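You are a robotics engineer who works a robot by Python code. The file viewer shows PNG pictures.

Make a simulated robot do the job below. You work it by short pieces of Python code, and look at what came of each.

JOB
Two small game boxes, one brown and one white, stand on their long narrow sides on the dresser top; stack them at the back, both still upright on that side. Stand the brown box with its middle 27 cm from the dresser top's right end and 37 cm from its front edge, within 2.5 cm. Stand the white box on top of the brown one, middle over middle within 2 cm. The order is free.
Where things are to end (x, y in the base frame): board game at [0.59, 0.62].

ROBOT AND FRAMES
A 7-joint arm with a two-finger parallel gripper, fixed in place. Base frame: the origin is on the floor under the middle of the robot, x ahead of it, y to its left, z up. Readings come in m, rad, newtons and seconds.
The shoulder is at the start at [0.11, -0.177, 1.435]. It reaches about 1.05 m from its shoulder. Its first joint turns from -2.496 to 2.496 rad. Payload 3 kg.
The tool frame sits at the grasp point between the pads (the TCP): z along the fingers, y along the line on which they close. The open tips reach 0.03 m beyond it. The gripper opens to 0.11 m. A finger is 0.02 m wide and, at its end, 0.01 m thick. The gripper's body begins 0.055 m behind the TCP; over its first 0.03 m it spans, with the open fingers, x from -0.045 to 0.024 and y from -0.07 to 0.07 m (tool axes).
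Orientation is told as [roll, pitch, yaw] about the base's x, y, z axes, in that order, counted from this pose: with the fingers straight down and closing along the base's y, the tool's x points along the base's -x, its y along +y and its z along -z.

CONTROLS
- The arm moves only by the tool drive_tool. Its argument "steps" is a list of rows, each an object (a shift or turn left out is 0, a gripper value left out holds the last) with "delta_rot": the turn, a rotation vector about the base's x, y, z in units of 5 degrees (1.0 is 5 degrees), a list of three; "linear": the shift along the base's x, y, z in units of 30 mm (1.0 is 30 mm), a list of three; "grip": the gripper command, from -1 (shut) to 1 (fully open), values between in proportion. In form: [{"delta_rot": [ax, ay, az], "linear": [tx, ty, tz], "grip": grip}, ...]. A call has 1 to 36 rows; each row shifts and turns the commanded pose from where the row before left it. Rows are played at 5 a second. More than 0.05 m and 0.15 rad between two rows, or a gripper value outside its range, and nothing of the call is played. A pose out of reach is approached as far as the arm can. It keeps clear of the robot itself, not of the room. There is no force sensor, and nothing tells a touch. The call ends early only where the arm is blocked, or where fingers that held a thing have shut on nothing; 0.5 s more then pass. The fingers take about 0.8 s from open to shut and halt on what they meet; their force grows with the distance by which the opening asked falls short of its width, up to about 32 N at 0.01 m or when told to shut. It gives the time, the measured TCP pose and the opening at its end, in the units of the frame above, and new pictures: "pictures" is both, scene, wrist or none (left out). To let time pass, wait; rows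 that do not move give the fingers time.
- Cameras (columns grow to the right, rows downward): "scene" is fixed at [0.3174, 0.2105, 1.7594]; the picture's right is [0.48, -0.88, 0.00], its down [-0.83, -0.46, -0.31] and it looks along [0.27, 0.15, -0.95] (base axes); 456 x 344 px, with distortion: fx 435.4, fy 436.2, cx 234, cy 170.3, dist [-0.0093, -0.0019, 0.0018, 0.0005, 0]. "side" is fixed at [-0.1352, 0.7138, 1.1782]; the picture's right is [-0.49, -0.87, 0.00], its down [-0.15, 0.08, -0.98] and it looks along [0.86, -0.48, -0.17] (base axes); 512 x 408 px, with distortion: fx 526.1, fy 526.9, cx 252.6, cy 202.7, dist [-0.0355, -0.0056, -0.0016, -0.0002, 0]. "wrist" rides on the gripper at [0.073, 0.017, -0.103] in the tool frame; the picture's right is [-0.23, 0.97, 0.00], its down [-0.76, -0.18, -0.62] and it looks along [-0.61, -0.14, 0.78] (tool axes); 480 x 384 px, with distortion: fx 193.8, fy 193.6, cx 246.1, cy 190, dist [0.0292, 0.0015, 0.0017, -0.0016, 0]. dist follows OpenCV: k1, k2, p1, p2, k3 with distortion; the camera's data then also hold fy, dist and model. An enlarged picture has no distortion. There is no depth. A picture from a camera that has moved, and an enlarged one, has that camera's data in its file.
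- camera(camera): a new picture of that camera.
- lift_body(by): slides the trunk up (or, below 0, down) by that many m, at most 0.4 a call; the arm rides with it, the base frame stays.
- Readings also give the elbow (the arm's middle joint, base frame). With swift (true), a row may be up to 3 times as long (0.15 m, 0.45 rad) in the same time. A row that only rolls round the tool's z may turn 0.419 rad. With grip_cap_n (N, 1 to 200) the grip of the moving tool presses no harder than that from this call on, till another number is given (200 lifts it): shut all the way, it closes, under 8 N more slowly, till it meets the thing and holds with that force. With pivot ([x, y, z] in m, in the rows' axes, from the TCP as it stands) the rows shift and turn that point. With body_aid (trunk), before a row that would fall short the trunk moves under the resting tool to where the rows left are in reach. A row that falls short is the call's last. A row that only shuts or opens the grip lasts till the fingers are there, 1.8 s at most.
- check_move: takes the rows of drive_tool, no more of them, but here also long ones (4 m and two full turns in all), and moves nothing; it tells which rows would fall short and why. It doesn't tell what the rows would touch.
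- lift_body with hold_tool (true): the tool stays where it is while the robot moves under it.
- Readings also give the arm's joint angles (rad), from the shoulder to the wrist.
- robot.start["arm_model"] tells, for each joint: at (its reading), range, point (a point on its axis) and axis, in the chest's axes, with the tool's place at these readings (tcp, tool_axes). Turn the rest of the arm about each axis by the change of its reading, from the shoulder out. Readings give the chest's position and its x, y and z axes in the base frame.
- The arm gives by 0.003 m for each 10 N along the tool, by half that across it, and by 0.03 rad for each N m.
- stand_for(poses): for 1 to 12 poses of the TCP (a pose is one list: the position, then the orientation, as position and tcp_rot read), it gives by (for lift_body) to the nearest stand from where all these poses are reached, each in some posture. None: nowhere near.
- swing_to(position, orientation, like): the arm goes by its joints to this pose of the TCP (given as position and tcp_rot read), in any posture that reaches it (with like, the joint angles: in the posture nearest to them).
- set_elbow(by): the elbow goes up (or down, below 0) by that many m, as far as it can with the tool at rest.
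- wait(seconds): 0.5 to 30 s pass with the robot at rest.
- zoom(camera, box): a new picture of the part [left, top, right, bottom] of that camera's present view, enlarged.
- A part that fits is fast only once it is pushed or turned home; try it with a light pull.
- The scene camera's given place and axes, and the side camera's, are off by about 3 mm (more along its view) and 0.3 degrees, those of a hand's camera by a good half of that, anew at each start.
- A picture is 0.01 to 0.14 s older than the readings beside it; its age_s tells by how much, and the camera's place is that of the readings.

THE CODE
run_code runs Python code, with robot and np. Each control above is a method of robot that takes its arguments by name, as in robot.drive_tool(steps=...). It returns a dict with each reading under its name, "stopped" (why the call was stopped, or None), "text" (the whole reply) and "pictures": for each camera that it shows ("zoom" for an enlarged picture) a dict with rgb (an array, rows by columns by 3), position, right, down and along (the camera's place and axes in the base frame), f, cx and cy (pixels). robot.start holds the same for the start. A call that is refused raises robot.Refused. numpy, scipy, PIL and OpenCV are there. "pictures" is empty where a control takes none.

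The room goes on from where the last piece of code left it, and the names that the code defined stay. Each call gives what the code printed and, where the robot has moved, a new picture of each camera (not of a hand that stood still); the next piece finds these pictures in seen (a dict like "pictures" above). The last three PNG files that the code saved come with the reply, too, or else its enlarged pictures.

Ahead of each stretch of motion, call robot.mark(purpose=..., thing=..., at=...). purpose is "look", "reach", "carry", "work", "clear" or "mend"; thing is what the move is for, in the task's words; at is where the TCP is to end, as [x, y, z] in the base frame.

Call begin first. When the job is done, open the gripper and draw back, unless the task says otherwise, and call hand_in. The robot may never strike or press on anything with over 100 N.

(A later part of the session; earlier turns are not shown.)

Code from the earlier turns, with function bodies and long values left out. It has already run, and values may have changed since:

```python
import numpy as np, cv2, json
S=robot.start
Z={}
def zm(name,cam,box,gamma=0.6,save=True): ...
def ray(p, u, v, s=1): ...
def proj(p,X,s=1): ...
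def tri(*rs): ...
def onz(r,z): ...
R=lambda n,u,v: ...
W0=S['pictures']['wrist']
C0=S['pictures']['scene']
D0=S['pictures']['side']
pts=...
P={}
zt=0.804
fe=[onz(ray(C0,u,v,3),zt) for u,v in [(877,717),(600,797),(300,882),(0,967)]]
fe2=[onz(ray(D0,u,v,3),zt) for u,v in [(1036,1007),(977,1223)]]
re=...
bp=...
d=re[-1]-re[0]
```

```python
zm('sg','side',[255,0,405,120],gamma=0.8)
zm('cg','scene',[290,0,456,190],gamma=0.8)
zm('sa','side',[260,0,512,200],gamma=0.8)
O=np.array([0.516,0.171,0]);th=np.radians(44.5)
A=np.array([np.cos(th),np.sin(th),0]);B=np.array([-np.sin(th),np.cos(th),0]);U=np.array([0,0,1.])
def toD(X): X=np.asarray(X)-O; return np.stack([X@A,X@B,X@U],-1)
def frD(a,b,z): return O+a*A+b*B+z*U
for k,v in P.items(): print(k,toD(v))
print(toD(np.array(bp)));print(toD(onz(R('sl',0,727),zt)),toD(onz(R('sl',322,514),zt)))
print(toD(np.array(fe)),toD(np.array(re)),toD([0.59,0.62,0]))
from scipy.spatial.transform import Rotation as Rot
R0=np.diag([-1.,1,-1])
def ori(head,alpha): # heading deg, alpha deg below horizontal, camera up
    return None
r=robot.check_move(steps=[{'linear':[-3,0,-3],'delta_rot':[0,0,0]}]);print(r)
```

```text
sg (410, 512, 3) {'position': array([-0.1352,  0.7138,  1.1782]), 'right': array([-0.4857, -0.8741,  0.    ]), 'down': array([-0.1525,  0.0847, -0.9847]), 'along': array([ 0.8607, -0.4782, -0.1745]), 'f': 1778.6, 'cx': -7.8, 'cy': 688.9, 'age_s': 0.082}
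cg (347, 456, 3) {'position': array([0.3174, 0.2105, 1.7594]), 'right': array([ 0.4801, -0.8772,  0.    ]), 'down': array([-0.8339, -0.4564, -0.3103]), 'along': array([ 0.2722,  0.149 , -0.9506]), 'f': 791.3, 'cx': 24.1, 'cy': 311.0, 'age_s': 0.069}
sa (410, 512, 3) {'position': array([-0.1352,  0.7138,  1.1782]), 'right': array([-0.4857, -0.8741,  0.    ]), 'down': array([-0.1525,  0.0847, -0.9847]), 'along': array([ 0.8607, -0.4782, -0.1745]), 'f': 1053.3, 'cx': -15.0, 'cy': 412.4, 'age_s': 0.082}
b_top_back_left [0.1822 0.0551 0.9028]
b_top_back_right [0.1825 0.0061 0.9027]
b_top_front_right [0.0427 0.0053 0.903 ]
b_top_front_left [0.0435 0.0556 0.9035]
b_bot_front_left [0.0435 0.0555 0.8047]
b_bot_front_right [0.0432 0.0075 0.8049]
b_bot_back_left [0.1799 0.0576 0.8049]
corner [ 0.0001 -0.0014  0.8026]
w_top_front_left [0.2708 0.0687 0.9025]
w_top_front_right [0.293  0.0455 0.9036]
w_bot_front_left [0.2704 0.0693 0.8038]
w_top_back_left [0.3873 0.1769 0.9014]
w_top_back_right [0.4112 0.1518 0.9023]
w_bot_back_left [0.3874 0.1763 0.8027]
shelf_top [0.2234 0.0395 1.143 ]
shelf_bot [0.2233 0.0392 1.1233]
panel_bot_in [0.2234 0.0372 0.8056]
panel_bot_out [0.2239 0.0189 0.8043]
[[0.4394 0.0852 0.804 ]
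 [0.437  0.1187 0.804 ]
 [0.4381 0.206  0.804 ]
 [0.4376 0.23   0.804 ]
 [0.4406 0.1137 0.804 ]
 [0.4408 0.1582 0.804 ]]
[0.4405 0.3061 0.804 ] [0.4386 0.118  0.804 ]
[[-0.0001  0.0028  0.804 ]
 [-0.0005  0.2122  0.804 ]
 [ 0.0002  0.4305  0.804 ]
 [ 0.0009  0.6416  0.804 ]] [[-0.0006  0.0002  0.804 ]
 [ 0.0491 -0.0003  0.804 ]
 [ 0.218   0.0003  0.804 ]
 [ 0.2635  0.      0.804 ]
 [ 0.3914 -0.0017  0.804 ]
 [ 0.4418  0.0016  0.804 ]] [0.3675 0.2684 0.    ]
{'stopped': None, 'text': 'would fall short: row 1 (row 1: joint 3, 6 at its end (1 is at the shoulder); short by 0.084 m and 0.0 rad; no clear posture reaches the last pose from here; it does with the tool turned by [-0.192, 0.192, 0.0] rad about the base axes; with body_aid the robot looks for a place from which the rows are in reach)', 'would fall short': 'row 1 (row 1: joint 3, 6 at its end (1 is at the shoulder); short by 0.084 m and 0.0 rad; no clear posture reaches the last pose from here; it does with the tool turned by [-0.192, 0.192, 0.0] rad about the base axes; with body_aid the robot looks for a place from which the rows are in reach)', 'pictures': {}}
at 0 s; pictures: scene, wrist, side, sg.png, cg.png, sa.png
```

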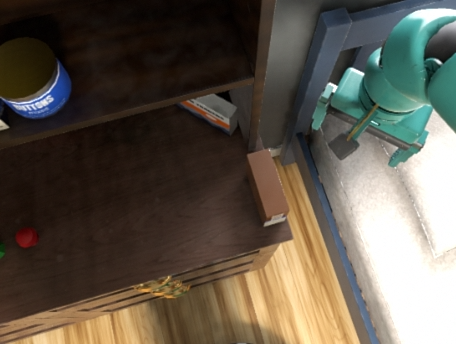

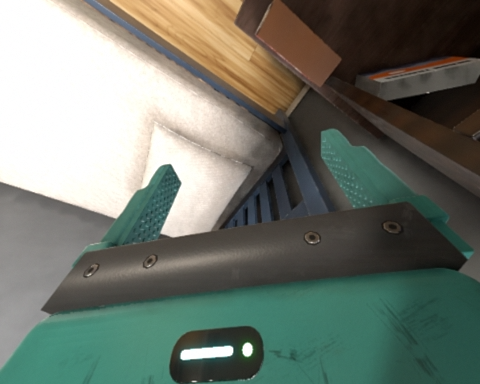

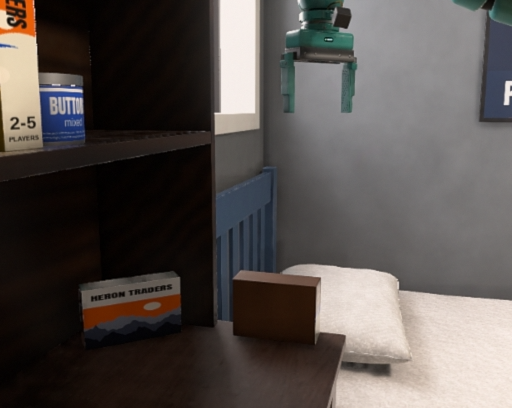

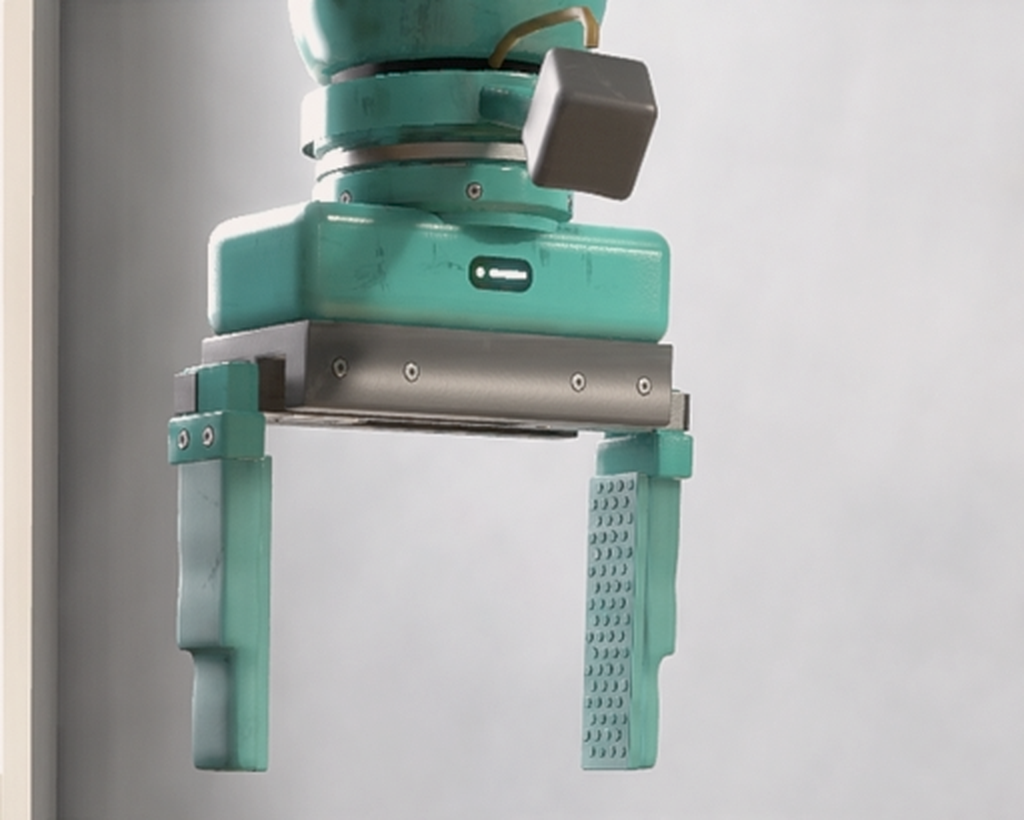

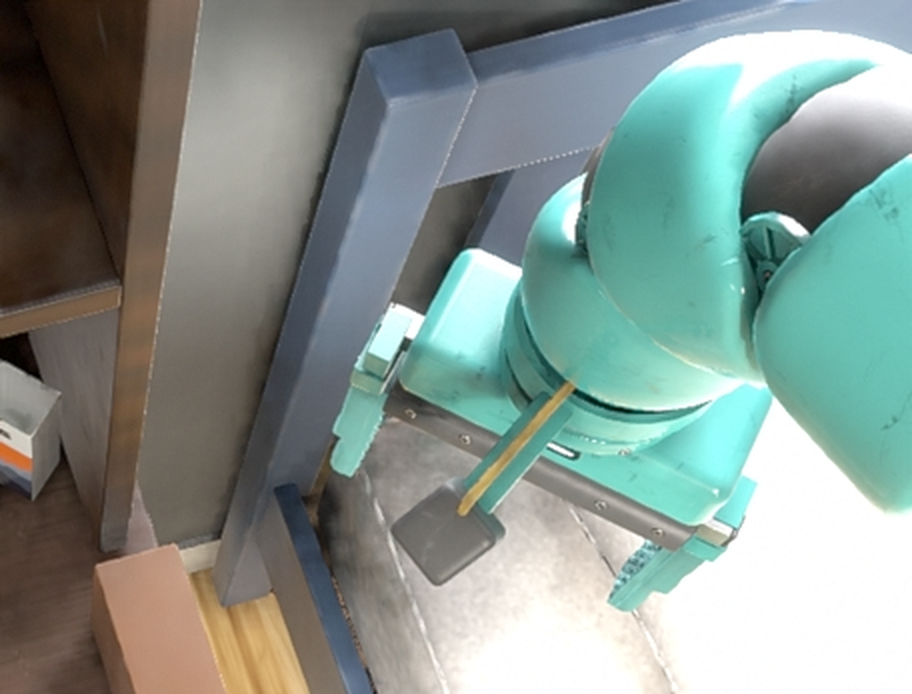

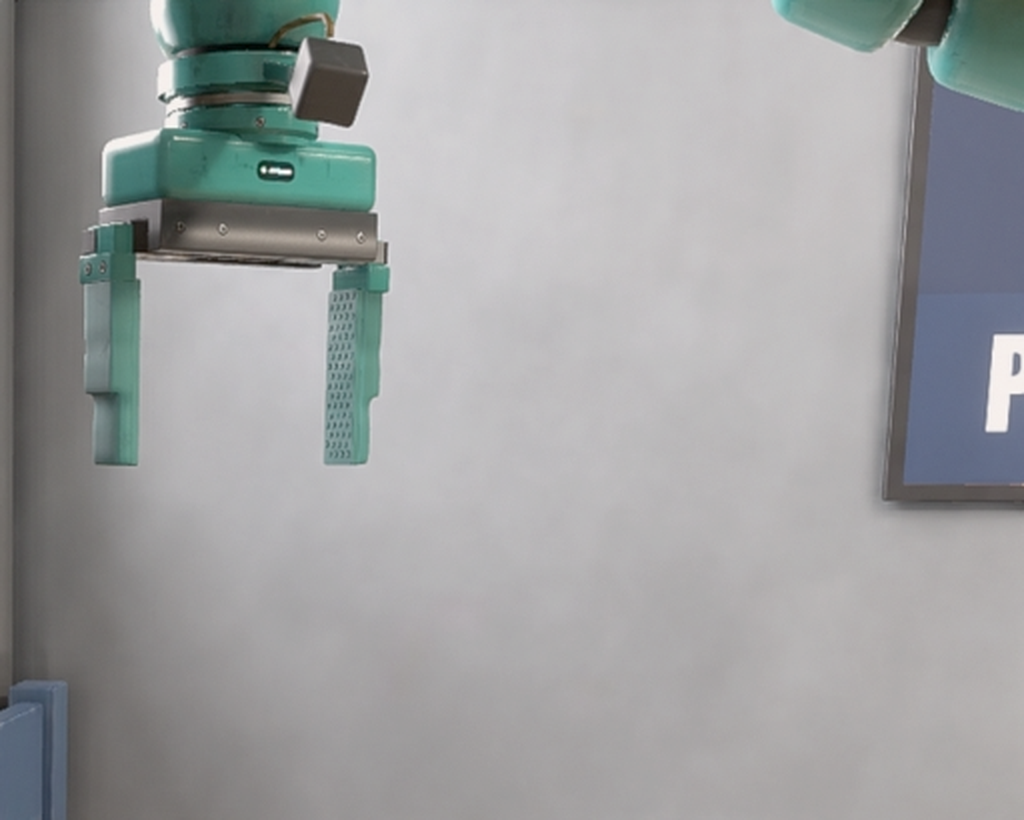

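```python
from scipy.optimize import least_squares
AM=S['arm_model']
def Rm(ax,a):
    c,s=np.cos(a),np.sin(a)
    if ax=='x': return np.array([[1,0,0],[0,c,-s],[0,s,c]])
    if ax=='y': return np.array([[c,0,s],[0,1,0],[-s,0,c]])
    return np.array([[c,-s,0],[s,c,0],[0,0,1]])
CH=np.array(S['chest axes']).T; CP=np.array(S['chest position'])
SH0=CP+CH@np.array(AM['point'][0])
def fk(q,dz=0,par=(0.085,0.0653,0.06,0.0653,0.06,0.135)):
    l0,L,l5,L6,l7,lt=par
    Rr=Rm('z',-q[0]);p=SH0+np.array([0,0,dz]);pts=[p]
    def go(l):
        nonlocal p
        p=p-l*Rr[:,2];pts.append(p)
    go(l0)
    for i in range(3): Rr=Rr@Rm('y',-q[1]);go(L)
    for i in range(2): Rr=Rr@Rm('x',-q[2]);go(L)
    for i in range(4): Rr=Rr@Rm('y',-q[3]);go(L)
    Rr=Rr@Rm('z',-q[4]);go(l5)
    for i in range(3): Rr=Rr@Rm('y',-q[5]);go(L6 if i<2 else l7)
    Rr=Rr@Rm('z',-q[6]);go(lt)
    return np.array(pts),Rr
q0=np.array(AM['at'])
tp=np.array([CP+CH@np.array(x) for x in AM['point']+[AM['tcp']]])
idx=[0,3,5,9,10,13,14,15]
sol=least_squares(lambda par:(fk(q0,0,par)[0][idx]-tp).ravel(),[0.085,0.0653,0.06,0.0653,0.06,0.135])
print(sol.x,np.abs(sol.fun).max());PAR=sol.x
pts,Rr=fk(q0,0,PAR);print(pts)
RT=Rr.T@(CH@np.array(AM['tool_axes']).T);print(RT)
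```

```text
[0.085  0.0651 0.059  0.0652 0.06   0.135 ] 0.0001307820687228567
[[ 0.1102 -0.1769  1.4341]
 [ 0.1102 -0.1769  1.3491]
 [ 0.1484 -0.1864  1.2971]
 [ 0.2093 -0.2015  1.2796]
 [ 0.2681 -0.2162  1.3034]
 [ 0.3269 -0.1971  1.3241]
 [ 0.3697 -0.1494  1.3359]
 [ 0.4105 -0.1014  1.3526]
 [ 0.449  -0.0535  1.374 ]
 [ 0.4851 -0.0058  1.4   ]
 [ 0.5183  0.0413  1.4304]
 [ 0.5485  0.0839  1.4579]
 [ 0.5854  0.1361  1.445 ]
 [ 0.6093  0.1697  1.3945]
 [ 0.6094  0.1697  1.3345]
 [ 0.6096  0.1697  1.1995]]
[[-1.     -0.0002 -0.0003]
 [-0.0002  1.      0.    ]
 [ 0.0003  0.     -1.    ]]
at 0 s; pictures: none, as the robot has not moved
```

```python
def Rtool(head,alpha,roll=0):
    return Rm('z',np.radians(head))@Rm('y',-np.radians(90-alpha))@R0@Rm('z',np.radians(roll))
def rpy(Rt): return Rot.from_matrix(Rt@R0.T).as_euler('xyz')
def fromrpy(e): return Rot.from_euler('xyz',e).as_matrix()@R0
LO=np.array(AM['range'])[:,0];HI=np.array(AM['range'])[:,1]
MUL=np.array([1,3,2,4,1,3,1.])
def err(q,dz,X,Rt):
    pts,Rr=fk(q,dz,PAR)
    return np.r_[pts[-1]-X,0.3*Rot.from_matrix(Rr@R0@Rt.T).as_rotvec()]
BOX={'top':([0,0,0],[0.45,1.0,0.804]),'shelf':([0.223,0.02,1.123],[0.45,1.0,1.143]),'side':([0.223,0.019,0.8],[0.45,0.037,1.9]),'back':([0.439,0.02,0.8],[0.46,1.0,1.9])}
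RAD=np.array([.07,.07,.07,.07,.07,.065,.065,.06,.06,.06,.055,.055,.05,.047,.04])
def dbox(Pd,lo,hi):
    d=np.maximum(np.array(lo)-Pd,Pd-np.array(hi))
    return np.linalg.norm(np.maximum(d,0),axis=-1)+np.minimum(d.max(-1),0)
def armclear(q,dz):
    pts=fk(q,dz,PAR)[0][:-1]
    t=np.linspace(0,14,57);pp=np.stack([np.interp(t,range(15),pts[:,i]) for i in range(3)],1);rr=np.interp(t,range(15),RAD)
    Pd=toD(pp)
    return {k:round(float((dbox(Pd,*v)-rr).min()),3) for k,v in BOX.items()}
def ik(X,Rt,dz,qs,w=1e-3,qref=None):
    qref=qs if qref is None else qref
    s=least_squares(lambda q:np.r_[err(q,dz,X,Rt),w*(q-qref)*np.sqrt(MUL)],np.clip(qs,LO+1e-4,HI-1e-4),bounds=(LO,HI))
    return s.x,np.linalg.norm(err(s.x,dz,X,Rt))
K={'bpre':(frD(0.01,0.031,0.93),Rtool(44.5,35)),'bgrip':(frD(0.081,0.031,0.877),Rtool(44.5,35)),'bmid':(frD(0.12,0.2,0.9),Rtool(44.5,35)),'bplace':(frD(0.327,0.27,0.877),Rtool(44.5,35)),
'wturn':(frD(0.335,0.114,0.90),Rtool(44.5,35)),'wgrip':(frD(0.298,0.114,0.873),Rtool(44.5,25)),'wplace':(frD(0.31,0.27,0.98),Rtool(44.5,25))}
print(robot.stand_for(poses=[list(map(float,np.r_[X,rpy(Rt)])) for X,Rt in K.values()])['text'])
rng=np.random.default_rng(0)
def marg(q): return float((np.minimum(q-LO,HI-q)*MUL).min())
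import time;t0=time.time()
for dz in [0.1,0,-0.1,-0.2,-0.3]:
    print('dz',dz)
    for k in ['bpre','bgrip','bplace','wturn','wplace']:
        X,Rt=K[k];best=None
        for i in range(6):
            q,e=ik(X,Rt,dz,q0 if i==0 else LO+(HI-LO)*(0.2+0.6*rng.random(7)),qref=(LO+HI)/2,w=2e-3)
            if e<1.5e-3 and (best is None or marg(q)>marg(best)): best=q
        print('  ',k,None if best is None else (best.round(2),round(marg(best),2),armclear(best,dz)))
print(time.time()-t0)
```

```text
by: None
dz 0.1
   bpre (array([-0.68, -0.01, -0.1 ,  0.48, -0.04, -0.32, -0.2 ]), 0.65, {'top': 0.187, 'shelf': 0.304, 'side': 0.284, 'back': 0.5})
   bgrip (array([-0.55,  0.07, -0.16,  0.35, -0.08, -0.22, -0.29]), 0.94, {'top': 0.113, 'shelf': 0.264, 'side': 0.213, 'back': 0.429})
   bplace None
   wturn None
   wplace None
dz 0
   bpre (array([-0.75,  0.  , -0.03,  0.57, -0.02, -0.44, -0.07]), 0.3, {'top': 0.187, 'shelf': 0.304, 'side': 0.284, 'back': 0.5})
   bgrip (array([-0.65,  0.06, -0.13,  0.45, -0.11, -0.35, -0.2 ]), 0.78, {'top': 0.113, 'shelf': 0.264, 'side': 0.213, 'back': 0.429})
   bplace None
   wturn None
   wplace None
dz -0.1
   bpre (array([-0.75,  0.05,  0.03,  0.63,  0.06, -0.57,  0.04]), 0.05, {'top': 0.187, 'shelf': 0.304, 'side': 0.284, 'back': 0.5})
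   bgrip (array([-0.73,  0.09, -0.07,  0.53, -0.08, -0.47, -0.11]), 0.48, {'top': 0.113, 'shelf': 0.264, 'side': 0.213, 'back': 0.429})
   bplace None
   wturn None
   wplace (array([-1.06,  0.43, -0.06,  0.1 , -0.64, -0.22,  0.67]), 0.66, {'top': 0.193, 'shelf': 0.052, 'side': 0.196, 'back': 0.211})
dz -0.2
   bpre None
   bgrip (array([-0.76,  0.14, -0.02,  0.57, -0.02, -0.58, -0.03]), 0.29, {'top': 0.113, 'shelf': 0.264, 'side': 0.213, 'back': 0.429})
   bplace None
   wturn (array([-0.68,  0.47, -0.15,  0.09, -0.27, -0.27,  0.26]), 0.54, {'top': 0.133, 'shelf': 0.074, 'side': 0.036, 'back': 0.175})
   wplace (array([-0.95,  0.46, -0.14,  0.13, -0.57, -0.3 ,  0.53]), 0.57, {'top': 0.183, 'shelf': 0.052, 'side': 0.196, 'back': 0.211})
dz -0.3
   bpre (array([-0.64,  0.3 ,  0.56,  0.65,  1.34, -0.61,  0.89]), 0.0, {'top': 0.187, 'shelf': 0.303, 'side': 0.283, 'back': 0.499})
   bgrip (array([-0.77,  0.22, -0.1 ,  0.59, -0.21, -0.68, -0.17]), 0.0, {'top': 0.113, 'shelf': 0.264, 'side': 0.213, 'back': 0.429})
   bplace None
   wturn (array([-0.63,  0.52, -0.19,  0.09, -0.23, -0.33,  0.25]), 0.39, {'top': 0.133, 'shelf': 0.074, 'side': 0.036, 'back': 0.175})
   wplace (array([-0.9 ,  0.52, -0.17,  0.11, -0.51, -0.34,  0.5 ]), 0.36, {'top': 0.161, 'shelf': 0.052, 'side': 0.196, 'back': 0.211})
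6.000213861465454
at 0 s; pictures: scene, wrist, side
```

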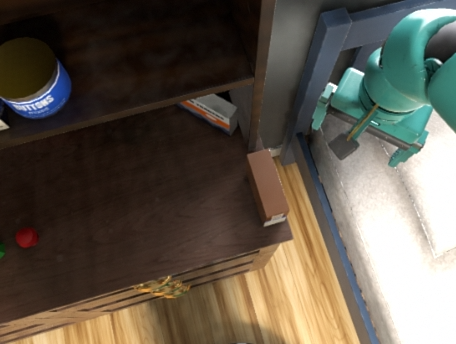

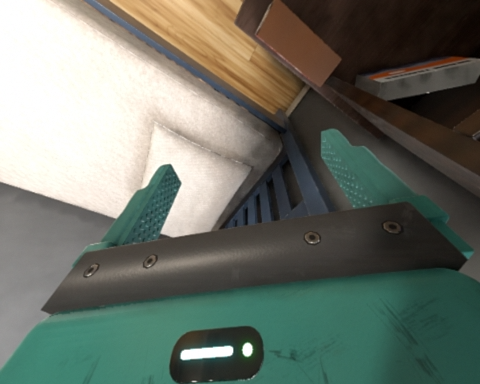

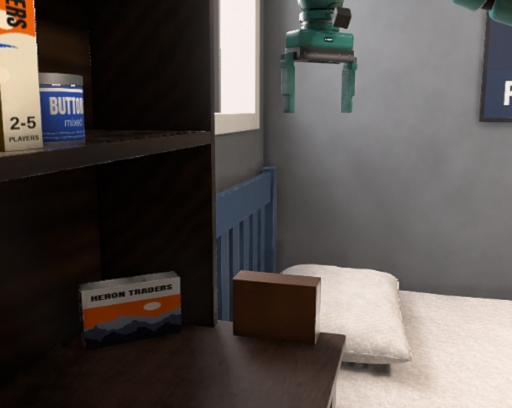

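```python
def ik2(X,Rt,dz,qs,qref=None):
    q,e=ik(X,Rt,dz,qs,w=3e-3,qref=qref)
    return ik(X,Rt,dz,q,w=1e-4)
qfar=np.array([-0.95,0.46,-0.14,0.13,-0.57,-0.3,0.53])
def hv(head): return np.array([np.cos(np.radians(head)),np.sin(np.radians(head)),0])
for dz in [-0.15,-0.2,-0.25,-0.3,-0.35]:
  for al in [20,27,35]:
    out=[]
    for head in [44.5,52,60]:
        # farthest a of box middle
        amax=None;q=qfar
        for a in np.arange(0.33,0.43,0.01):
            X=frD(a,0.27,0.877)-0.032*hv(head)
            q,e=ik2(X,Rtool(head,al),dz,q)
            if e<3e-4: amax=round(float(a),3)
            else: break
        out.append(amax)
    q,e=ik2(frD(0.081,0.031,0.877),Rtool(44.5,al),dz,np.array([-0.76,0.14,-0.02,0.57,-0.02,-0.58,-0.03]))
    print(dz,al,out,'grip',q.round(2),round(e,4))
```

```text
-0.15 20 [0.34, 0.35, 0.35] grip [-0.76  0.06 -0.02  0.54  0.   -0.38 -0.04] 0.0
-0.15 27 [0.34, 0.35, 0.35] grip [-0.76  0.08 -0.02  0.55 -0.01 -0.45 -0.04] 0.0
-0.15 35 [0.33, 0.34, 0.34] grip [-0.76  0.11 -0.02  0.55 -0.02 -0.53 -0.03] 0.0
-0.2 20 [0.36, 0.36, 0.37] grip [-0.76  0.09 -0.02  0.57 -0.01 -0.44 -0.04] 0.0
-0.2 27 [0.35, 0.36, 0.36] grip [-0.76  0.11 -0.02  0.57 -0.01 -0.51 -0.04] 0.0
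-0.2 35 [0.34, 0.35, 0.35] grip [-0.76  0.14 -0.02  0.57 -0.02 -0.58 -0.03] 0.0
-0.25 20 [0.37, 0.37, 0.38] grip [-0.76  0.12 -0.02  0.59 -0.01 -0.5  -0.04] 0.0
-0.25 27 [0.36, 0.37, 0.37] grip [-0.76  0.14 -0.02  0.59 -0.02 -0.57 -0.03] 0.0
-0.25 35 [0.34, 0.35, 0.35] grip [-0.76  0.18 -0.02  0.59 -0.02 -0.64 -0.03] 0.0
-0.3 20 [0.37, 0.38, 0.38] grip [-0.76  0.15 -0.02  0.61 -0.02 -0.55 -0.03] 0.0
-0.3 27 [0.36, 0.37, 0.37] grip [-0.76  0.18 -0.02  0.6  -0.02 -0.62 -0.03] 0.0
-0.3 35 [0.34, 0.35, 0.35] grip [-0.77  0.22 -0.11  0.59 -0.22 -0.68 -0.17] 0.0
-0.35 20 [0.37, 0.38, 0.38] grip [-0.76  0.2  -0.02  0.61 -0.02 -0.61 -0.03] 0.0
-0.35 27 [0.36, 0.37, 0.37] grip [-0.76  0.23 -0.02  0.61 -0.02 -0.67 -0.03] 0.0
-0.35 35 [0.34, 0.35, 0.35] grip [-0.75  0.27 -0.3   0.58 -0.66 -0.68 -0.45] 0.0
at 0 s; pictures: none, as the robot has not moved
```

```python
T0=np.array(S['position']);RT0=fromrpy(S['tcp_rot'])
def toT(X): return RT0.T@(X-T0)
for n,a,b in [('back +y',(563,97),(391,528)),('back -y',(658,107),(437,587)),('top -y',(645,54),(499,537)),('top +y',(551,46),(453,477)),('rail +y low',(303,405),(385,413)),('rail -y low',(671,426),(678,552)),('tip+y',(250,770),(338,472))]:
    X,e=tri(R('sg',*a),R('cg',*b));print(n,toT(X),e)
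def rows_between(X0,Ra,X1,Rb,n,grip=None,ease=False):
    rv=Rot.from_matrix(Rb@Ra.T).as_rotvec()
    s=np.linspace(0,1,n+1)
    if ease: s=0.5*s+0.5*(3*s**2-2*s**3)
    out=[]
    for d in np.diff(s):
        r={'linear':[float(x) for x in (X1-X0)*d/0.03],'delta_rot':[float(x) for x in np.degrees(rv)*d/5]}
        if grip is not None: r['grip']=grip
        out.append(r)
    return out
X1=frD(0.07,0.031,1.20);R1=Rtool(44.5,20)
rows=rows_between(T0,RT0,X1,R1,14)
print(robot.check_move(steps=rows)['text'])
q=q0.copy();rv=Rot.from_matrix(R1@RT0.T).as_rotvec()
for s in np.linspace(0,1,15)[1:]:
    q,e=ik(T0+(X1-T0)*s,Rot.from_rotvec(rv*s).as_matrix()@RT0,0,q,w=2e-3);print(q.round(2),round(e,4),fk(q,0,PAR)[0][9].round(2))
qe,e=ik2(X1,R1,0,np.array([-0.76,0.12,-0.02,0.59,0,-0.5,0]));print(qe,e)
for s in np.linspace(0,1,11):
    print(toD(fk(q0+(qe-q0)*s,0,PAR)[0][-1]))
print(toD(fk(qe,-0.26,PAR)[0]))
```

```text
back +y [ 0.0934  0.036  -0.1198] [0.5, 0.5]
back -y [ 0.1028  0.0165 -0.1178] [0.9, 0.9]
top -y [ 0.0866  0.0078 -0.1324] [0.6, 0.6]
top +y [ 0.0768  0.027  -0.134 ] [0.3, 0.3]
rail +y low [ 0.026   0.0562 -0.0583] [2.0, 2.0]
rail -y low [ 0.0262 -0.0536 -0.0587] [0.9, 0.9]
tip+y [0.0141 0.063  0.0265] [1.1, 1.1]
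would fall short: row 2, 3, 4, 5, 6, 7, 8, 9, 10, 11, 12, 13, 14 (row 2: joint 3, 6 at its end (1 is at the shoulder); short by 0.004 m and 0.052 rad; another posture of the arm reaches the last pose; with body_aid the robot looks for a place from which the rows are in reach)
[ 0.34  0.65 -0.6   0.1   0.34 -0.67  0.95] 0.0 [ 0.47 -0.02  1.39]
[ 0.36  0.61 -0.63  0.14  0.19 -0.68  0.91] 0.0082 [ 0.46 -0.01  1.37]
[ 0.32  0.59 -0.63  0.15  0.09 -0.68  0.85] 0.0249 [ 0.46 -0.    1.36]
[ 0.28  0.56 -0.63  0.17 -0.02 -0.68  0.78] 0.0412 [0.45 0.01 1.35]
[ 0.23  0.52 -0.63  0.2  -0.18 -0.68  0.67] 0.0565 [0.45 0.02 1.33]
[-0.34  0.32 -0.63  0.44 -1.24 -0.68 -0.07] 0.0135 [0.31 0.12 1.25]
[-0.39  0.32 -0.63  0.46 -1.25 -0.67 -0.16] 0.0 [0.29 0.12 1.25]
[-0.47  0.3  -0.63  0.49 -1.27 -0.63 -0.27] 0.0 [0.27 0.12 1.24]
[-0.54  0.28 -0.63  0.52 -1.26 -0.6  -0.37] 0.0 [0.25 0.13 1.24]
[-0.6   0.27 -0.63  0.54 -1.23 -0.56 -0.46] 0.0 [0.24 0.13 1.23]
[-0.65  0.25 -0.63  0.56 -1.17 -0.53 -0.56] 0.0 [0.22 0.13 1.22]
[-0.7   0.23 -0.63  0.58 -1.09 -0.51 -0.66] 0.0 [0.21 0.12 1.21]
[-0.73  0.21 -0.63  0.6  -0.99 -0.48 -0.76] 0.0 [0.2  0.12 1.19]
[-0.75  0.19 -0.63  0.61 -0.87 -0.46 -0.85] 0.0 [0.19 0.11 1.18]
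[-0.7619  0.1655 -0.0083  0.6227  0.0016 -0.5886 -0.0157] 1.0658193329065037e-09
[ 0.0658 -0.0665  1.1995]
[ 0.1098 -0.032   1.2275]
[ 0.1433 -0.0113  1.2497]
[ 0.1674 -0.0025  1.2618]
[ 0.1824 -0.0022  1.2623]
[ 0.1876 -0.0061  1.2527]
[ 0.1827 -0.0103  1.2367]
[ 0.1677 -0.0112  1.2193]
[ 0.1432 -0.0061  1.2053]
[0.1103 0.0074 1.1984]
[0.07  0.031 1.2  ]
[[-0.5332  0.0363  1.1741]
 [-0.5332  0.0363  1.0891]
 [-0.5225  0.0361  1.0248]
 [-0.5013  0.0358  0.9632]
 [-0.4703  0.0353  0.9059]
 [-0.4393  0.0354  0.8486]
 [-0.4082  0.036   0.7913]
 [-0.3496  0.036   0.7629]
 [-0.2854  0.0354  0.774 ]
 [-0.2398  0.0344  0.8205]
 [-0.2298  0.0334  0.8848]
 [-0.2207  0.0325  0.9432]
 [-0.1766  0.0316  0.9912]
 [-0.1132  0.031   1.0067]
 [-0.0569  0.031   0.9862]
 [ 0.07    0.031   0.94  ]]
at 0 s; pictures: scene, wrist, side
```

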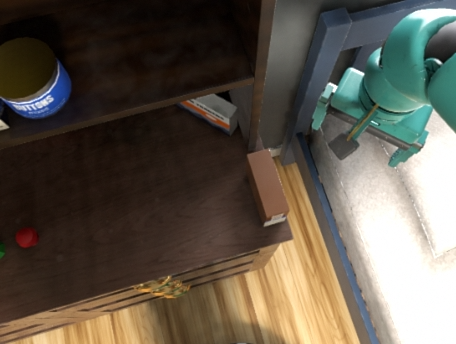

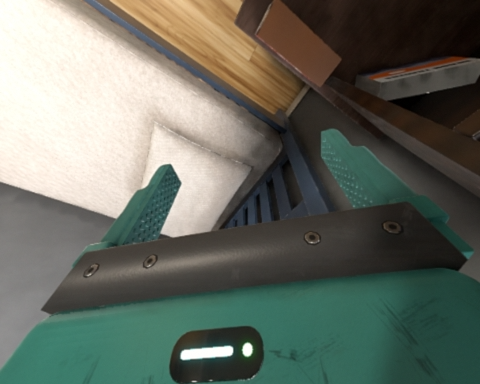

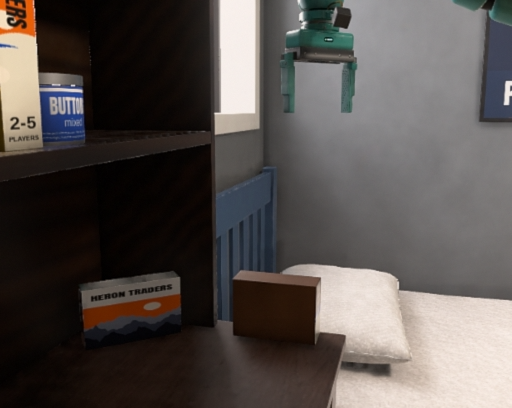

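```python
from scipy.interpolate import PchipInterpolator
def path(keys,ns):
    # keys: (a,b,z,head,alpha); ns: rows between keys; smooth through the keys
    t=np.r_[0,np.cumsum(ns)]
    f=PchipInterpolator(t,np.array(keys,float),axis=0)
    return f(np.arange(t[-1]+1))
def pose(k): return frD(*k[:3]),Rtool(k[3],k[4])
def torows(ks,X0=None,Ra=None,grip=None):
    ps=[pose(k) for k in ks]
    if X0 is not None:
        # blend the offset of the real start away over the first rows
        dX=X0-ps[0][0];dR=Rot.from_matrix(Ra@ps[0][1].T).as_rotvec();m=min(4,len(ps)-1)
        ps=[(X+dX*max(0,1-i/m),Rot.from_rotvec(dR*max(0,1-i/m)).as_matrix()@Rr) for i,(X,Rr) in enumerate(ps)]
    out=[]
    for i in range(len(ps)-1):
        r=rows_between(*ps[i],*ps[i+1],1)[0]
        if grip is not None: r['grip']=float(grip if np.isscalar(grip) else grip[i])
        out.append(r)
    return out
def grid(lo,hi,n=(4,6,4)):
    return np.stack(np.meshgrid(*[np.linspace(lo[i],hi[i],n[i]) for i in range(3)]),-1).reshape(-1,3)
def handpts(w):
    ps=[grid([-0.045,-0.057,-0.102],[0.026,0.057,-0.075],(6,12,4)),grid([-0.045,-0.057,-0.075],[0.024,0.057,-0.055],(6,12,3))]
    for s in(1,-1):
        ps.append(grid([-0.01,s*w/2,0.0],[0.01,s*(w/2+0.01),0.03],(3,2,7)))
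        ps.append(grid([-0.01,s*w/2,-0.068],[0.01,s*(w/2+0.015),0.003],(3,2,14)))
    c=np.array([0.073,0.017,-0.103]);r_=np.array([-0.23,0.97,0]);d_=np.array([-0.76,-0.18,-0.62]);l_=np.array([-0.61,-0.14,0.78])
    g=grid([-0.013,-0.013,-0.028],[0.013,0.013,0.0],(3,3,3));ps.append(c+g@np.stack([r_,d_,l_]))
    return np.concatenate(ps)
def sim(ks,q,dz,w,show=1):
    for i,k in enumerate(ks):
        X,Rt=pose(k);q,e=ik(X,Rt,dz,q,w=1e-3)
        H=toD(handpts(w)@Rt.T+X)
        hc={n:round(float(dbox(H,*v).min()),3) for n,v in BOX.items()}
        if i%show==0 or i==len(ks)-1: print(np.round(k,3),q.round(2),round(e,4),list(armclear(q,dz).values()),list(hc.values()))
    return q
BOX['brown']=([0.043,0.006,0.804],[0.182,0.056,0.903])
ks=path([(*toD(T0),0,90),(0.06,-0.005,1.07,26,48),(0.045,0.031,0.94,44.5,20)],[8,7])
rows=torows(ks,T0,RT0)
print(robot.check_move(steps=rows)['text'])
print(list(BOX));q1=sim(ks,q0,0,0.11)
```

```text
would fall short: row 2, 3, 4, 5, 6, 7, 8, 9, 10, 11, 12, 13, 14, 15 (row 2: joint 3, 6 at its end (1 is at the shoulder); short by 0.015 m and 0.105 rad; another posture of the arm reaches the last pose; with body_aid the robot looks for a place from which the rows are in reach)
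['top', 'shelf', 'side', 'back', 'brown']
[ 0.067 -0.069  1.199  0.    90.   ] [ 0.25  0.65 -0.53  0.08  0.36 -0.68  0.95] 0.0039 [0.492, 0.22, 0.133, 0.336, 0.395] [0.365, 0.118, 0.11, 0.31, 0.267]
[ 0.067 -0.06   1.184  3.535 84.16 ] [ 0.35  0.64 -0.62  0.09  0.29 -0.66  0.94] 0.0 [0.477, 0.212, 0.136, 0.346, 0.379] [0.349, 0.112, 0.108, 0.312, 0.25]
[ 0.066 -0.051  1.169  6.992 78.479] [ 0.29  0.58 -0.63  0.13  0.04 -0.68  0.86] 0.0187 [0.463, 0.195, 0.127, 0.339, 0.365] [0.333, 0.109, 0.106, 0.315, 0.234]
[ 0.065 -0.042  1.153 10.37  72.96 ] [ 0.22  0.53 -0.63  0.15 -0.18 -0.68  0.77] 0.0396 [0.447, 0.174, 0.115, 0.328, 0.349] [0.317, 0.108, 0.107, 0.321, 0.218]
[ 0.065 -0.034  1.137 13.665 67.61 ] [-0.27  0.3  -0.63  0.39 -1.26 -0.68  0.05] 0.0133 [0.384, 0.195, 0.167, 0.383, 0.311] [0.301, 0.108, 0.108, 0.324, 0.202]
[ 0.064 -0.026  1.121 16.878 62.434] [-0.34  0.28 -0.63  0.41 -1.31 -0.65 -0.05] 0.0 [0.381, 0.196, 0.175, 0.391, 0.299] [0.285, 0.112, 0.109, 0.325, 0.186]
[ 0.062 -0.018  1.104 20.006 57.437] [-0.43  0.24 -0.63  0.45 -1.34 -0.6  -0.15] 0.0 [0.374, 0.199, 0.187, 0.403, 0.278] [0.269, 0.118, 0.111, 0.327, 0.17]
[ 0.061 -0.011  1.087 23.047 52.623] [-0.5   0.21 -0.63  0.48 -1.33 -0.55 -0.24] 0.0 [0.351, 0.204, 0.198, 0.414, 0.257] [0.253, 0.126, 0.114, 0.33, 0.154]
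[ 0.06  -0.005  1.07  26.    48.   ] [-0.56  0.18 -0.63  0.5  -1.27 -0.5  -0.33] 0.0 [0.327, 0.21, 0.209, 0.425, 0.236] [0.237, 0.135, 0.117, 0.332, 0.138]
[ 0.059  0.001  1.053 28.873 43.541] [-0.59  0.15 -0.63  0.52 -1.18 -0.46 -0.41] 0.0 [0.303, 0.219, 0.219, 0.435, 0.215] [0.221, 0.146, 0.121, 0.335, 0.122]
[ 0.057  0.007  1.035 31.672 39.224] [-0.61  0.12 -0.63  0.53 -1.06 -0.41 -0.5 ] 0.0 [0.279, 0.228, 0.228, 0.444, 0.194] [0.204, 0.158, 0.126, 0.339, 0.105]
[ 0.055  0.012  1.016 34.397 35.055] [-0.61  0.08 -0.63  0.54 -0.92 -0.38 -0.6 ] 0.0 [0.255, 0.238, 0.237, 0.453, 0.174] [0.187, 0.172, 0.131, 0.343, 0.088]
[ 0.053  0.018  0.998 37.044 31.041] [-0.59  0.05 -0.61  0.53 -0.75 -0.35 -0.7 ] 0.0 [0.231, 0.25, 0.245, 0.461, 0.155] [0.17, 0.186, 0.136, 0.347, 0.072]
[ 0.05   0.023  0.979 39.612 27.19 ] [-0.55  0.02 -0.58  0.53 -0.54 -0.32 -0.79] 0.0 [0.206, 0.264, 0.252, 0.468, 0.138] [0.152, 0.202, 0.142, 0.352, 0.057]
[ 0.048  0.027  0.96  42.098 23.507] [-0.51 -0.   -0.54  0.52 -0.32 -0.3  -0.87] 0.0 [0.183, 0.278, 0.259, 0.475, 0.122] [0.134, 0.218, 0.148, 0.357, 0.043]
[ 0.045  0.031  0.94  44.5   20.   ] [-0.47 -0.02 -0.48  0.5  -0.09 -0.28 -0.94] 0.0 [0.16, 0.294, 0.265, 0.481, 0.11] [0.115, 0.235, 0.153, 0.362, 0.035]
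at 0 s; pictures: scene, wrist, side
```

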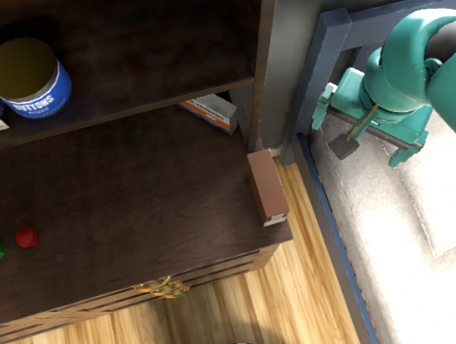

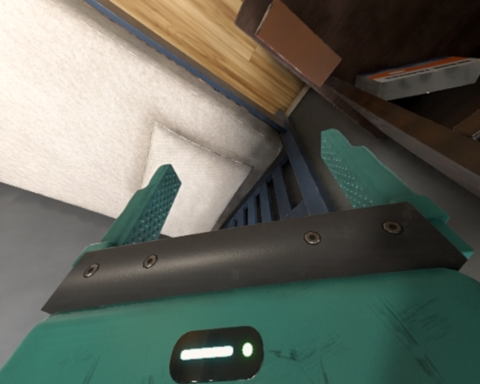

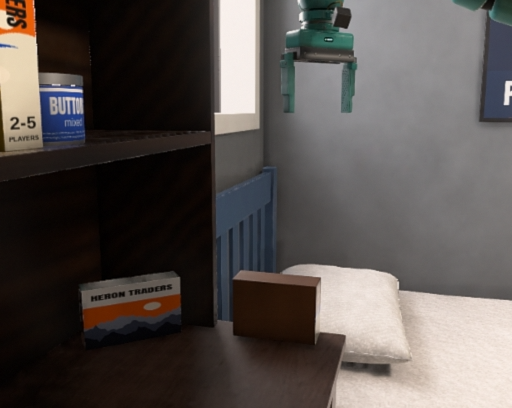

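```python
for am,bm,hm,alm in [(0.07,-0.03,15,75),(0.09,-0.03,20,70),(0.10,-0.02,25,62),(0.11,-0.02,25,55),(0.12,-0.02,25,50),(0.08,-0.0,25,80)]:
    ks=path([(*toD(T0),0,90),(am,bm,1.06,hm,alm),(0.06,0.031,0.935,44.5,20)],[7,10])
    rows=torows(ks,T0,RT0)
    print(am,bm,hm,alm,robot.check_move(steps=rows)['text'])
```

```text
0.07 -0.03 15 75 would fall short: row 4, 5, 6, 7, 8, 9, 10, 11, 12, 13, 14, 15, 16, 17 (row 4: joint 3, 6 at its end (1 is at the shoulder); short by 0.022 m and 0.07 rad; another posture of the arm reaches the last pose; with body_aid the robot looks for a place from which the rows are in reach)
0.09 -0.03 20 70 would fall short: row 4, 5, 6, 7, 8, 9, 10, 11, 12, 13, 14, 15, 16, 17 (row 4: joint 3, 6 at its end (1 is at the shoulder); short by 0.019 m and 0.07 rad; another posture of the arm reaches the last pose; with body_aid the robot looks for a place from which the rows are in reach)
0.1 -0.02 25 62 would fall short: row 3, 4, 5, 6, 7, 8, 9, 10, 11, 12, 13, 14, 15, 16, 17 (row 3: joint 3, 6 at its end (1 is at the shoulder); short by 0.018 m and 0.07 rad; another posture of the arm reaches the last pose; with body_aid the robot looks for a place from which the rows are in reach)
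0.11 -0.02 25 55 would fall short: row 2, 3, 4, 5, 6, 7, 8, 9, 10, 11, 12, 13, 14, 15, 16, 17 (row 2: joint 3, 6 at its end (1 is at the shoulder); short by 0.005 m and 0.035 rad; another posture of the arm reaches the last pose; with body_aid the robot looks for a place from which the rows are in reach)
0.12 -0.02 25 50 would fall short: row 2, 3, 4, 5, 6, 7, 8, 9, 10, 11, 12, 13, 14, 15, 16, 17 (row 2: joint 3, 6 at its end (1 is at the shoulder); short by 0.01 m and 0.052 rad; another posture of the arm reaches the last pose; with body_aid the robot looks for a place from which the rows are in reach)
0.08 -0.0 25 80 would fall short: row 5, 6, 7, 8, 9, 10, 11, 12, 13, 14, 15, 16, 17 (row 5: joint 3, 6 at its end (1 is at the shoulder); short by 0.018 m and 0.052 rad; another posture of the arm reaches the last pose; with body_aid the robot looks for a place from which the rows are in reach)
at 0 s; pictures: scene, wrist, side
```

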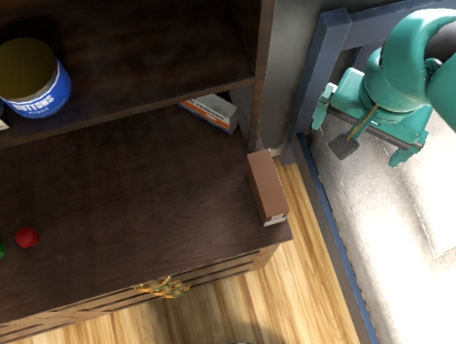

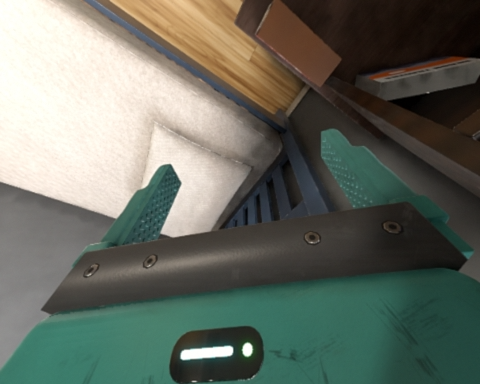

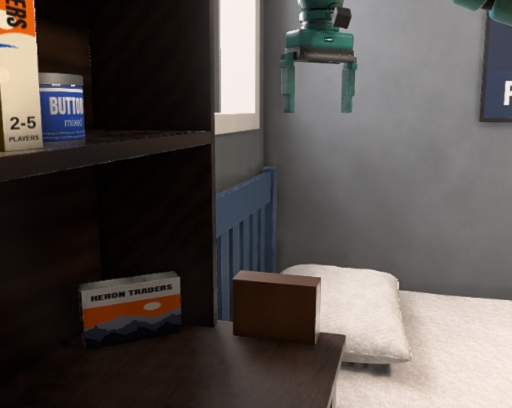

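```python
HP=handpts(0.11)
HPs=HP[::5]
def handclear(X,Rt,H=HP,keys=None):
    Hd=toD(H@Rt.T+X)
    return {n:round(float(dbox(Hd,*v).min()),3) for n,v in BOX.items()}
def fkp(q,dz=0):
    p,Rr=fk(q,dz,PAR);return p[-1],Rr@R0
for end in [(0.06,0.031,0.94),(0.0,0.031,0.94),(0.06,0.031,1.19),(0.02,0.031,1.15),(0.0,0.031,1.14)]:
    qe,e=ik2(frD(*end),R1,0,np.array([-0.76,0.12,-0.02,0.59,0,-0.5,0]));print(end,qe.round(2),e)
    for s in np.linspace(0,1,9):
        X,Rt=fkp(q0+(qe-q0)*s);print('  ',toD(X),np.degrees(rpy(Rt)).round(),handclear(X,Rt))
    ps=[fkp(q0+(qe-q0)*s) for s in np.linspace(0,1,17)];ps[0]=(T0,RT0)
    rows=[rows_between(*ps[i],*ps[i+1],1)[0] for i in range(16)]
    print(robot.check_move(steps=rows)['text'])
```

```text
(0.06, 0.031, 0.94) [-0.76  0.02 -0.    0.5   0.02 -0.28 -0.02] 1.6100046089434096e-09
   [ 0.0658 -0.0665  1.1995] [-0. -0.  0.] {'top': 0.366, 'shelf': 0.118, 'side': 0.11, 'back': 0.311, 'brown': 0.267}
   [ 0.1346 -0.0213  1.2031] [18. -4.  7.] {'top': 0.355, 'shelf': 0.064, 'side': 0.037, 'back': 0.253, 'brown': 0.259}
   [0.1869 0.002  1.1925] [ 32. -10.   8.] {'top': 0.329, 'shelf': 0.052, 'side': 0.003, 'back': 0.203, 'brown': 0.231}
   [0.2204 0.0076 1.1584] [ 42. -17.   5.] {'top': 0.289, 'shelf': 0.027, 'side': -0.006, 'back': 0.172, 'brown': 0.193}
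   [0.2306 0.0035 1.1031] [ 47. -24.   0.] {'top': 0.234, 'shelf': -0.01, 'side': -0.009, 'back': 0.164, 'brown': 0.145}
   [ 0.215  -0.0025  1.039 ] [ 48. -34.  -3.] {'top': 0.177, 'shelf': 0.022, 'side': -0.004, 'back': 0.18, 'brown': 0.094}
   [ 0.1764 -0.0042  0.9829] [ 43. -45.  -1.] {'top': 0.135, 'shelf': 0.081, 'side': 0.008, 'back': 0.22, 'brown': 0.058}
   [0.1224 0.0046 0.9483] [ 31. -59.  10.] {'top': 0.113, 'shelf': 0.157, 'side': 0.066, 'back': 0.278, 'brown': 0.038}
   [0.06  0.031 0.94 ] [  0. -70.  44.] {'top': 0.106, 'shelf': 0.226, 'side': 0.138, 'back': 0.347, 'brown': 0.035}
every row is in reach
(0.0, 0.031, 0.94) [-0.76 -0.04 -0.    0.56  0.02 -0.3  -0.02] 1.5133980309319839e-09
   [ 0.0658 -0.0665  1.1995] [-0. -0.  0.] {'top': 0.366, 'shelf': 0.118, 'side': 0.11, 'back': 0.311, 'brown': 0.267}
   [ 0.1349 -0.0188  1.2029] [19. -4.  7.] {'top': 0.353, 'shelf': 0.065, 'side': 0.036, 'back': 0.252, 'brown': 0.257}
   [0.1855 0.0032 1.1901] [ 34. -10.   7.] {'top': 0.325, 'shelf': 0.052, 'side': 0.004, 'back': 0.205, 'brown': 0.227}
   [0.2144 0.0052 1.1507] [ 44. -16.   3.] {'top': 0.28, 'shelf': 0.021, 'side': -0.007, 'back': 0.178, 'brown': 0.184}
   [ 0.2163 -0.0022  1.0886] [ 49. -23.  -2.] {'top': 0.219, 'shelf': -0.009, 'side': -0.009, 'back': 0.177, 'brown': 0.128}
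   [ 0.189  -0.0102  1.0199] [ 49. -33.  -5.] {'top': 0.159, 'shelf': 0.051, 'side': -0.007, 'back': 0.205, 'brown': 0.075}
   [ 0.1374 -0.0118  0.9648] [ 44. -45.  -3.] {'top': 0.121, 'shelf': 0.123, 'side': 0.042, 'back': 0.258, 'brown': 0.058}
   [ 0.0717 -0.0005  0.9372] [ 32. -59.   9.] {'top': 0.108, 'shelf': 0.205, 'side': 0.114, 'back': 0.328, 'brown': 0.027}
   [-0.     0.031  0.94 ] [  0. -70.  44.] {'top': 0.116, 'shelf': 0.265, 'side': 0.196, 'back': 0.407, 'brown': 0.039}
every row is in reach
(0.06, 0.031, 1.19) [-0.76  0.15 -0.01  0.63  0.   -0.59 -0.02] 1.2873740010146614e-09
   [ 0.0658 -0.0665  1.1995] [-0. -0.  0.] {'top': 0.366, 'shelf': 0.118, 'side': 0.11, 'back': 0.311, 'brown': 0.267}
   [ 0.1195 -0.025   1.2332] [15. -6.  8.] {'top': 0.389, 'shelf': 0.095, 'side': 0.053, 'back': 0.267, 'brown': 0.293}
   [ 0.1568 -0.0052  1.2554] [ 26. -13.  12.] {'top': 0.397, 'shelf': 0.114, 'side': 0.024, 'back': 0.236, 'brown': 0.3}
   [ 0.1794 -0.002   1.2597] [ 35. -22.  11.] {'top': 0.397, 'shelf': 0.094, 'side': 0.01, 'back': 0.217, 'brown': 0.299}
   [ 0.1864 -0.0071  1.2468] [ 39. -30.   9.] {'top': 0.385, 'shelf': 0.083, 'side': 0.004, 'back': 0.213, 'brown': 0.288}
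   [ 0.177  -0.0123  1.224 ] [ 40. -39.   7.] {'top': 0.368, 'shelf': 0.082, 'side': 0.009, 'back': 0.224, 'brown': 0.271}
   [ 0.1513 -0.011   1.2017] [ 37. -49.   9.] {'top': 0.355, 'shelf': 0.074, 'side': 0.036, 'back': 0.251, 'brown': 0.259}
   [0.1117 0.0022 1.1889] [ 26. -60.  18.] {'top': 0.352, 'shelf': 0.093, 'side': 0.079, 'back': 0.293, 'brown': 0.257}
   [0.06  0.031 1.19 ] [ -0. -70.  45.] {'top': 0.34, 'shelf': 0.139, 'side': 0.138, 'back': 0.347, 'brown': 0.259}
every row is in reach
(0.02, 0.031, 1.15) [-0.72  0.1   0.11  0.65  0.19 -0.54  0.17] 0.0186962489185854
   [ 0.0658 -0.0665  1.1995] [-0. -0.  0.] {'top': 0.366, 'shelf': 0.118, 'side': 0.11, 'back': 0.311, 'brown': 0.267}
   [ 0.1234 -0.0352  1.2321] [17. -5.  6.] {'top': 0.387, 'shelf': 0.093, 'side': 0.047, 'back': 0.263, 'brown': 0.292}
   [ 0.1629 -0.031   1.2477] [ 30. -11.   6.] {'top': 0.389, 'shelf': 0.109, 'side': 0.009, 'back': 0.225, 'brown': 0.293}
   [ 0.1846 -0.0438  1.2398] [ 40. -18.   3.] {'top': 0.379, 'shelf': 0.106, 'side': 0.004, 'back': 0.206, 'brown': 0.284}
   [ 0.1869 -0.0606  1.2133] [ 44. -25.  -1.] {'top': 0.357, 'shelf': 0.086, 'side': 0.019, 'back': 0.207, 'brown': 0.264}
   [ 0.17   -0.0697  1.1804] [ 45. -35.  -4.] {'top': 0.334, 'shelf': 0.062, 'side': 0.033, 'back': 0.227, 'brown': 0.245}
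   [ 0.1373 -0.0619  1.1546] [ 41. -46.  -1.] {'top': 0.318, 'shelf': 0.058, 'side': 0.05, 'back': 0.259, 'brown': 0.231}
   [ 0.093  -0.0301  1.1431] [ 30. -60.  10.] {'top': 0.309, 'shelf': 0.091, 'side': 0.091, 'back': 0.307, 'brown': 0.221}
   [0.0378 0.0301 1.1447] [  0. -70.  44.] {'top': 0.302, 'shelf': 0.154, 'side': 0.159, 'back': 0.37, 'brown': 0.224}
would fall short: row 16 (row 16: joint 4 at its end (1 is at the shoulder); short by 0.007 m and 0.017 rad; the last pose is in reach with the trunk moved by 0.05 m; with body_aid the robot looks for a place from which the rows are in reach)
(0.0, 0.031, 1.14) [-0.73  0.08  0.07  0.65  0.13 -0.52  0.11] 0.034398079981299005
   [ 0.0658 -0.0665  1.1995] [-0. -0.  0.] {'top': 0.366, 'shelf': 0.118, 'side': 0.11, 'back': 0.311, 'brown': 0.267}
   [ 0.1244 -0.031   1.2287] [17. -5.  6.] {'top': 0.382, 'shelf': 0.09, 'side': 0.046, 'back': 0.262, 'brown': 0.287}
   [ 0.165  -0.0225  1.2417] [ 31. -11.   7.] {'top': 0.382, 'shelf': 0.103, 'side': 0.008, 'back': 0.224, 'brown': 0.286}
   [ 0.1876 -0.0318  1.2313] [ 40. -18.   4.] {'top': 0.368, 'shelf': 0.092, 'side': -0.005, 'back': 0.204, 'brown': 0.272}
   [ 0.1902 -0.0466  1.2017] [ 45. -26.   0.] {'top': 0.342, 'shelf': 0.071, 'side': 0.004, 'back': 0.204, 'brown': 0.249}
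   [ 0.1725 -0.0557  1.1655] [ 46. -35.  -3.] {'top': 0.315, 'shelf': 0.043, 'side': 0.021, 'back': 0.223, 'brown': 0.225}
   [ 0.1375 -0.0503  1.1368] [ 42. -47.  -1.] {'top': 0.298, 'shelf': 0.048, 'side': 0.045, 'back': 0.259, 'brown': 0.21}
   [ 0.0901 -0.0233  1.1244] [ 31. -60.  11.] {'top': 0.29, 'shelf': 0.094, 'side': 0.094, 'back': 0.31, 'brown': 0.202}
   [0.0319 0.0296 1.1285] [  0. -71.  44.] {'top': 0.287, 'shelf': 0.16, 'side': 0.165, 'back': 0.376, 'brown': 0.208}
would fall short: row 16 (row 16: joint 4 at its end (1 is at the shoulder); short by 0.008 m and 0.035 rad; the last pose is in reach with the trunk moved by 0.05 m; with body_aid the robot looks for a place from which the rows are in reach)
at 0 s; pictures: scene, wrist, side
```

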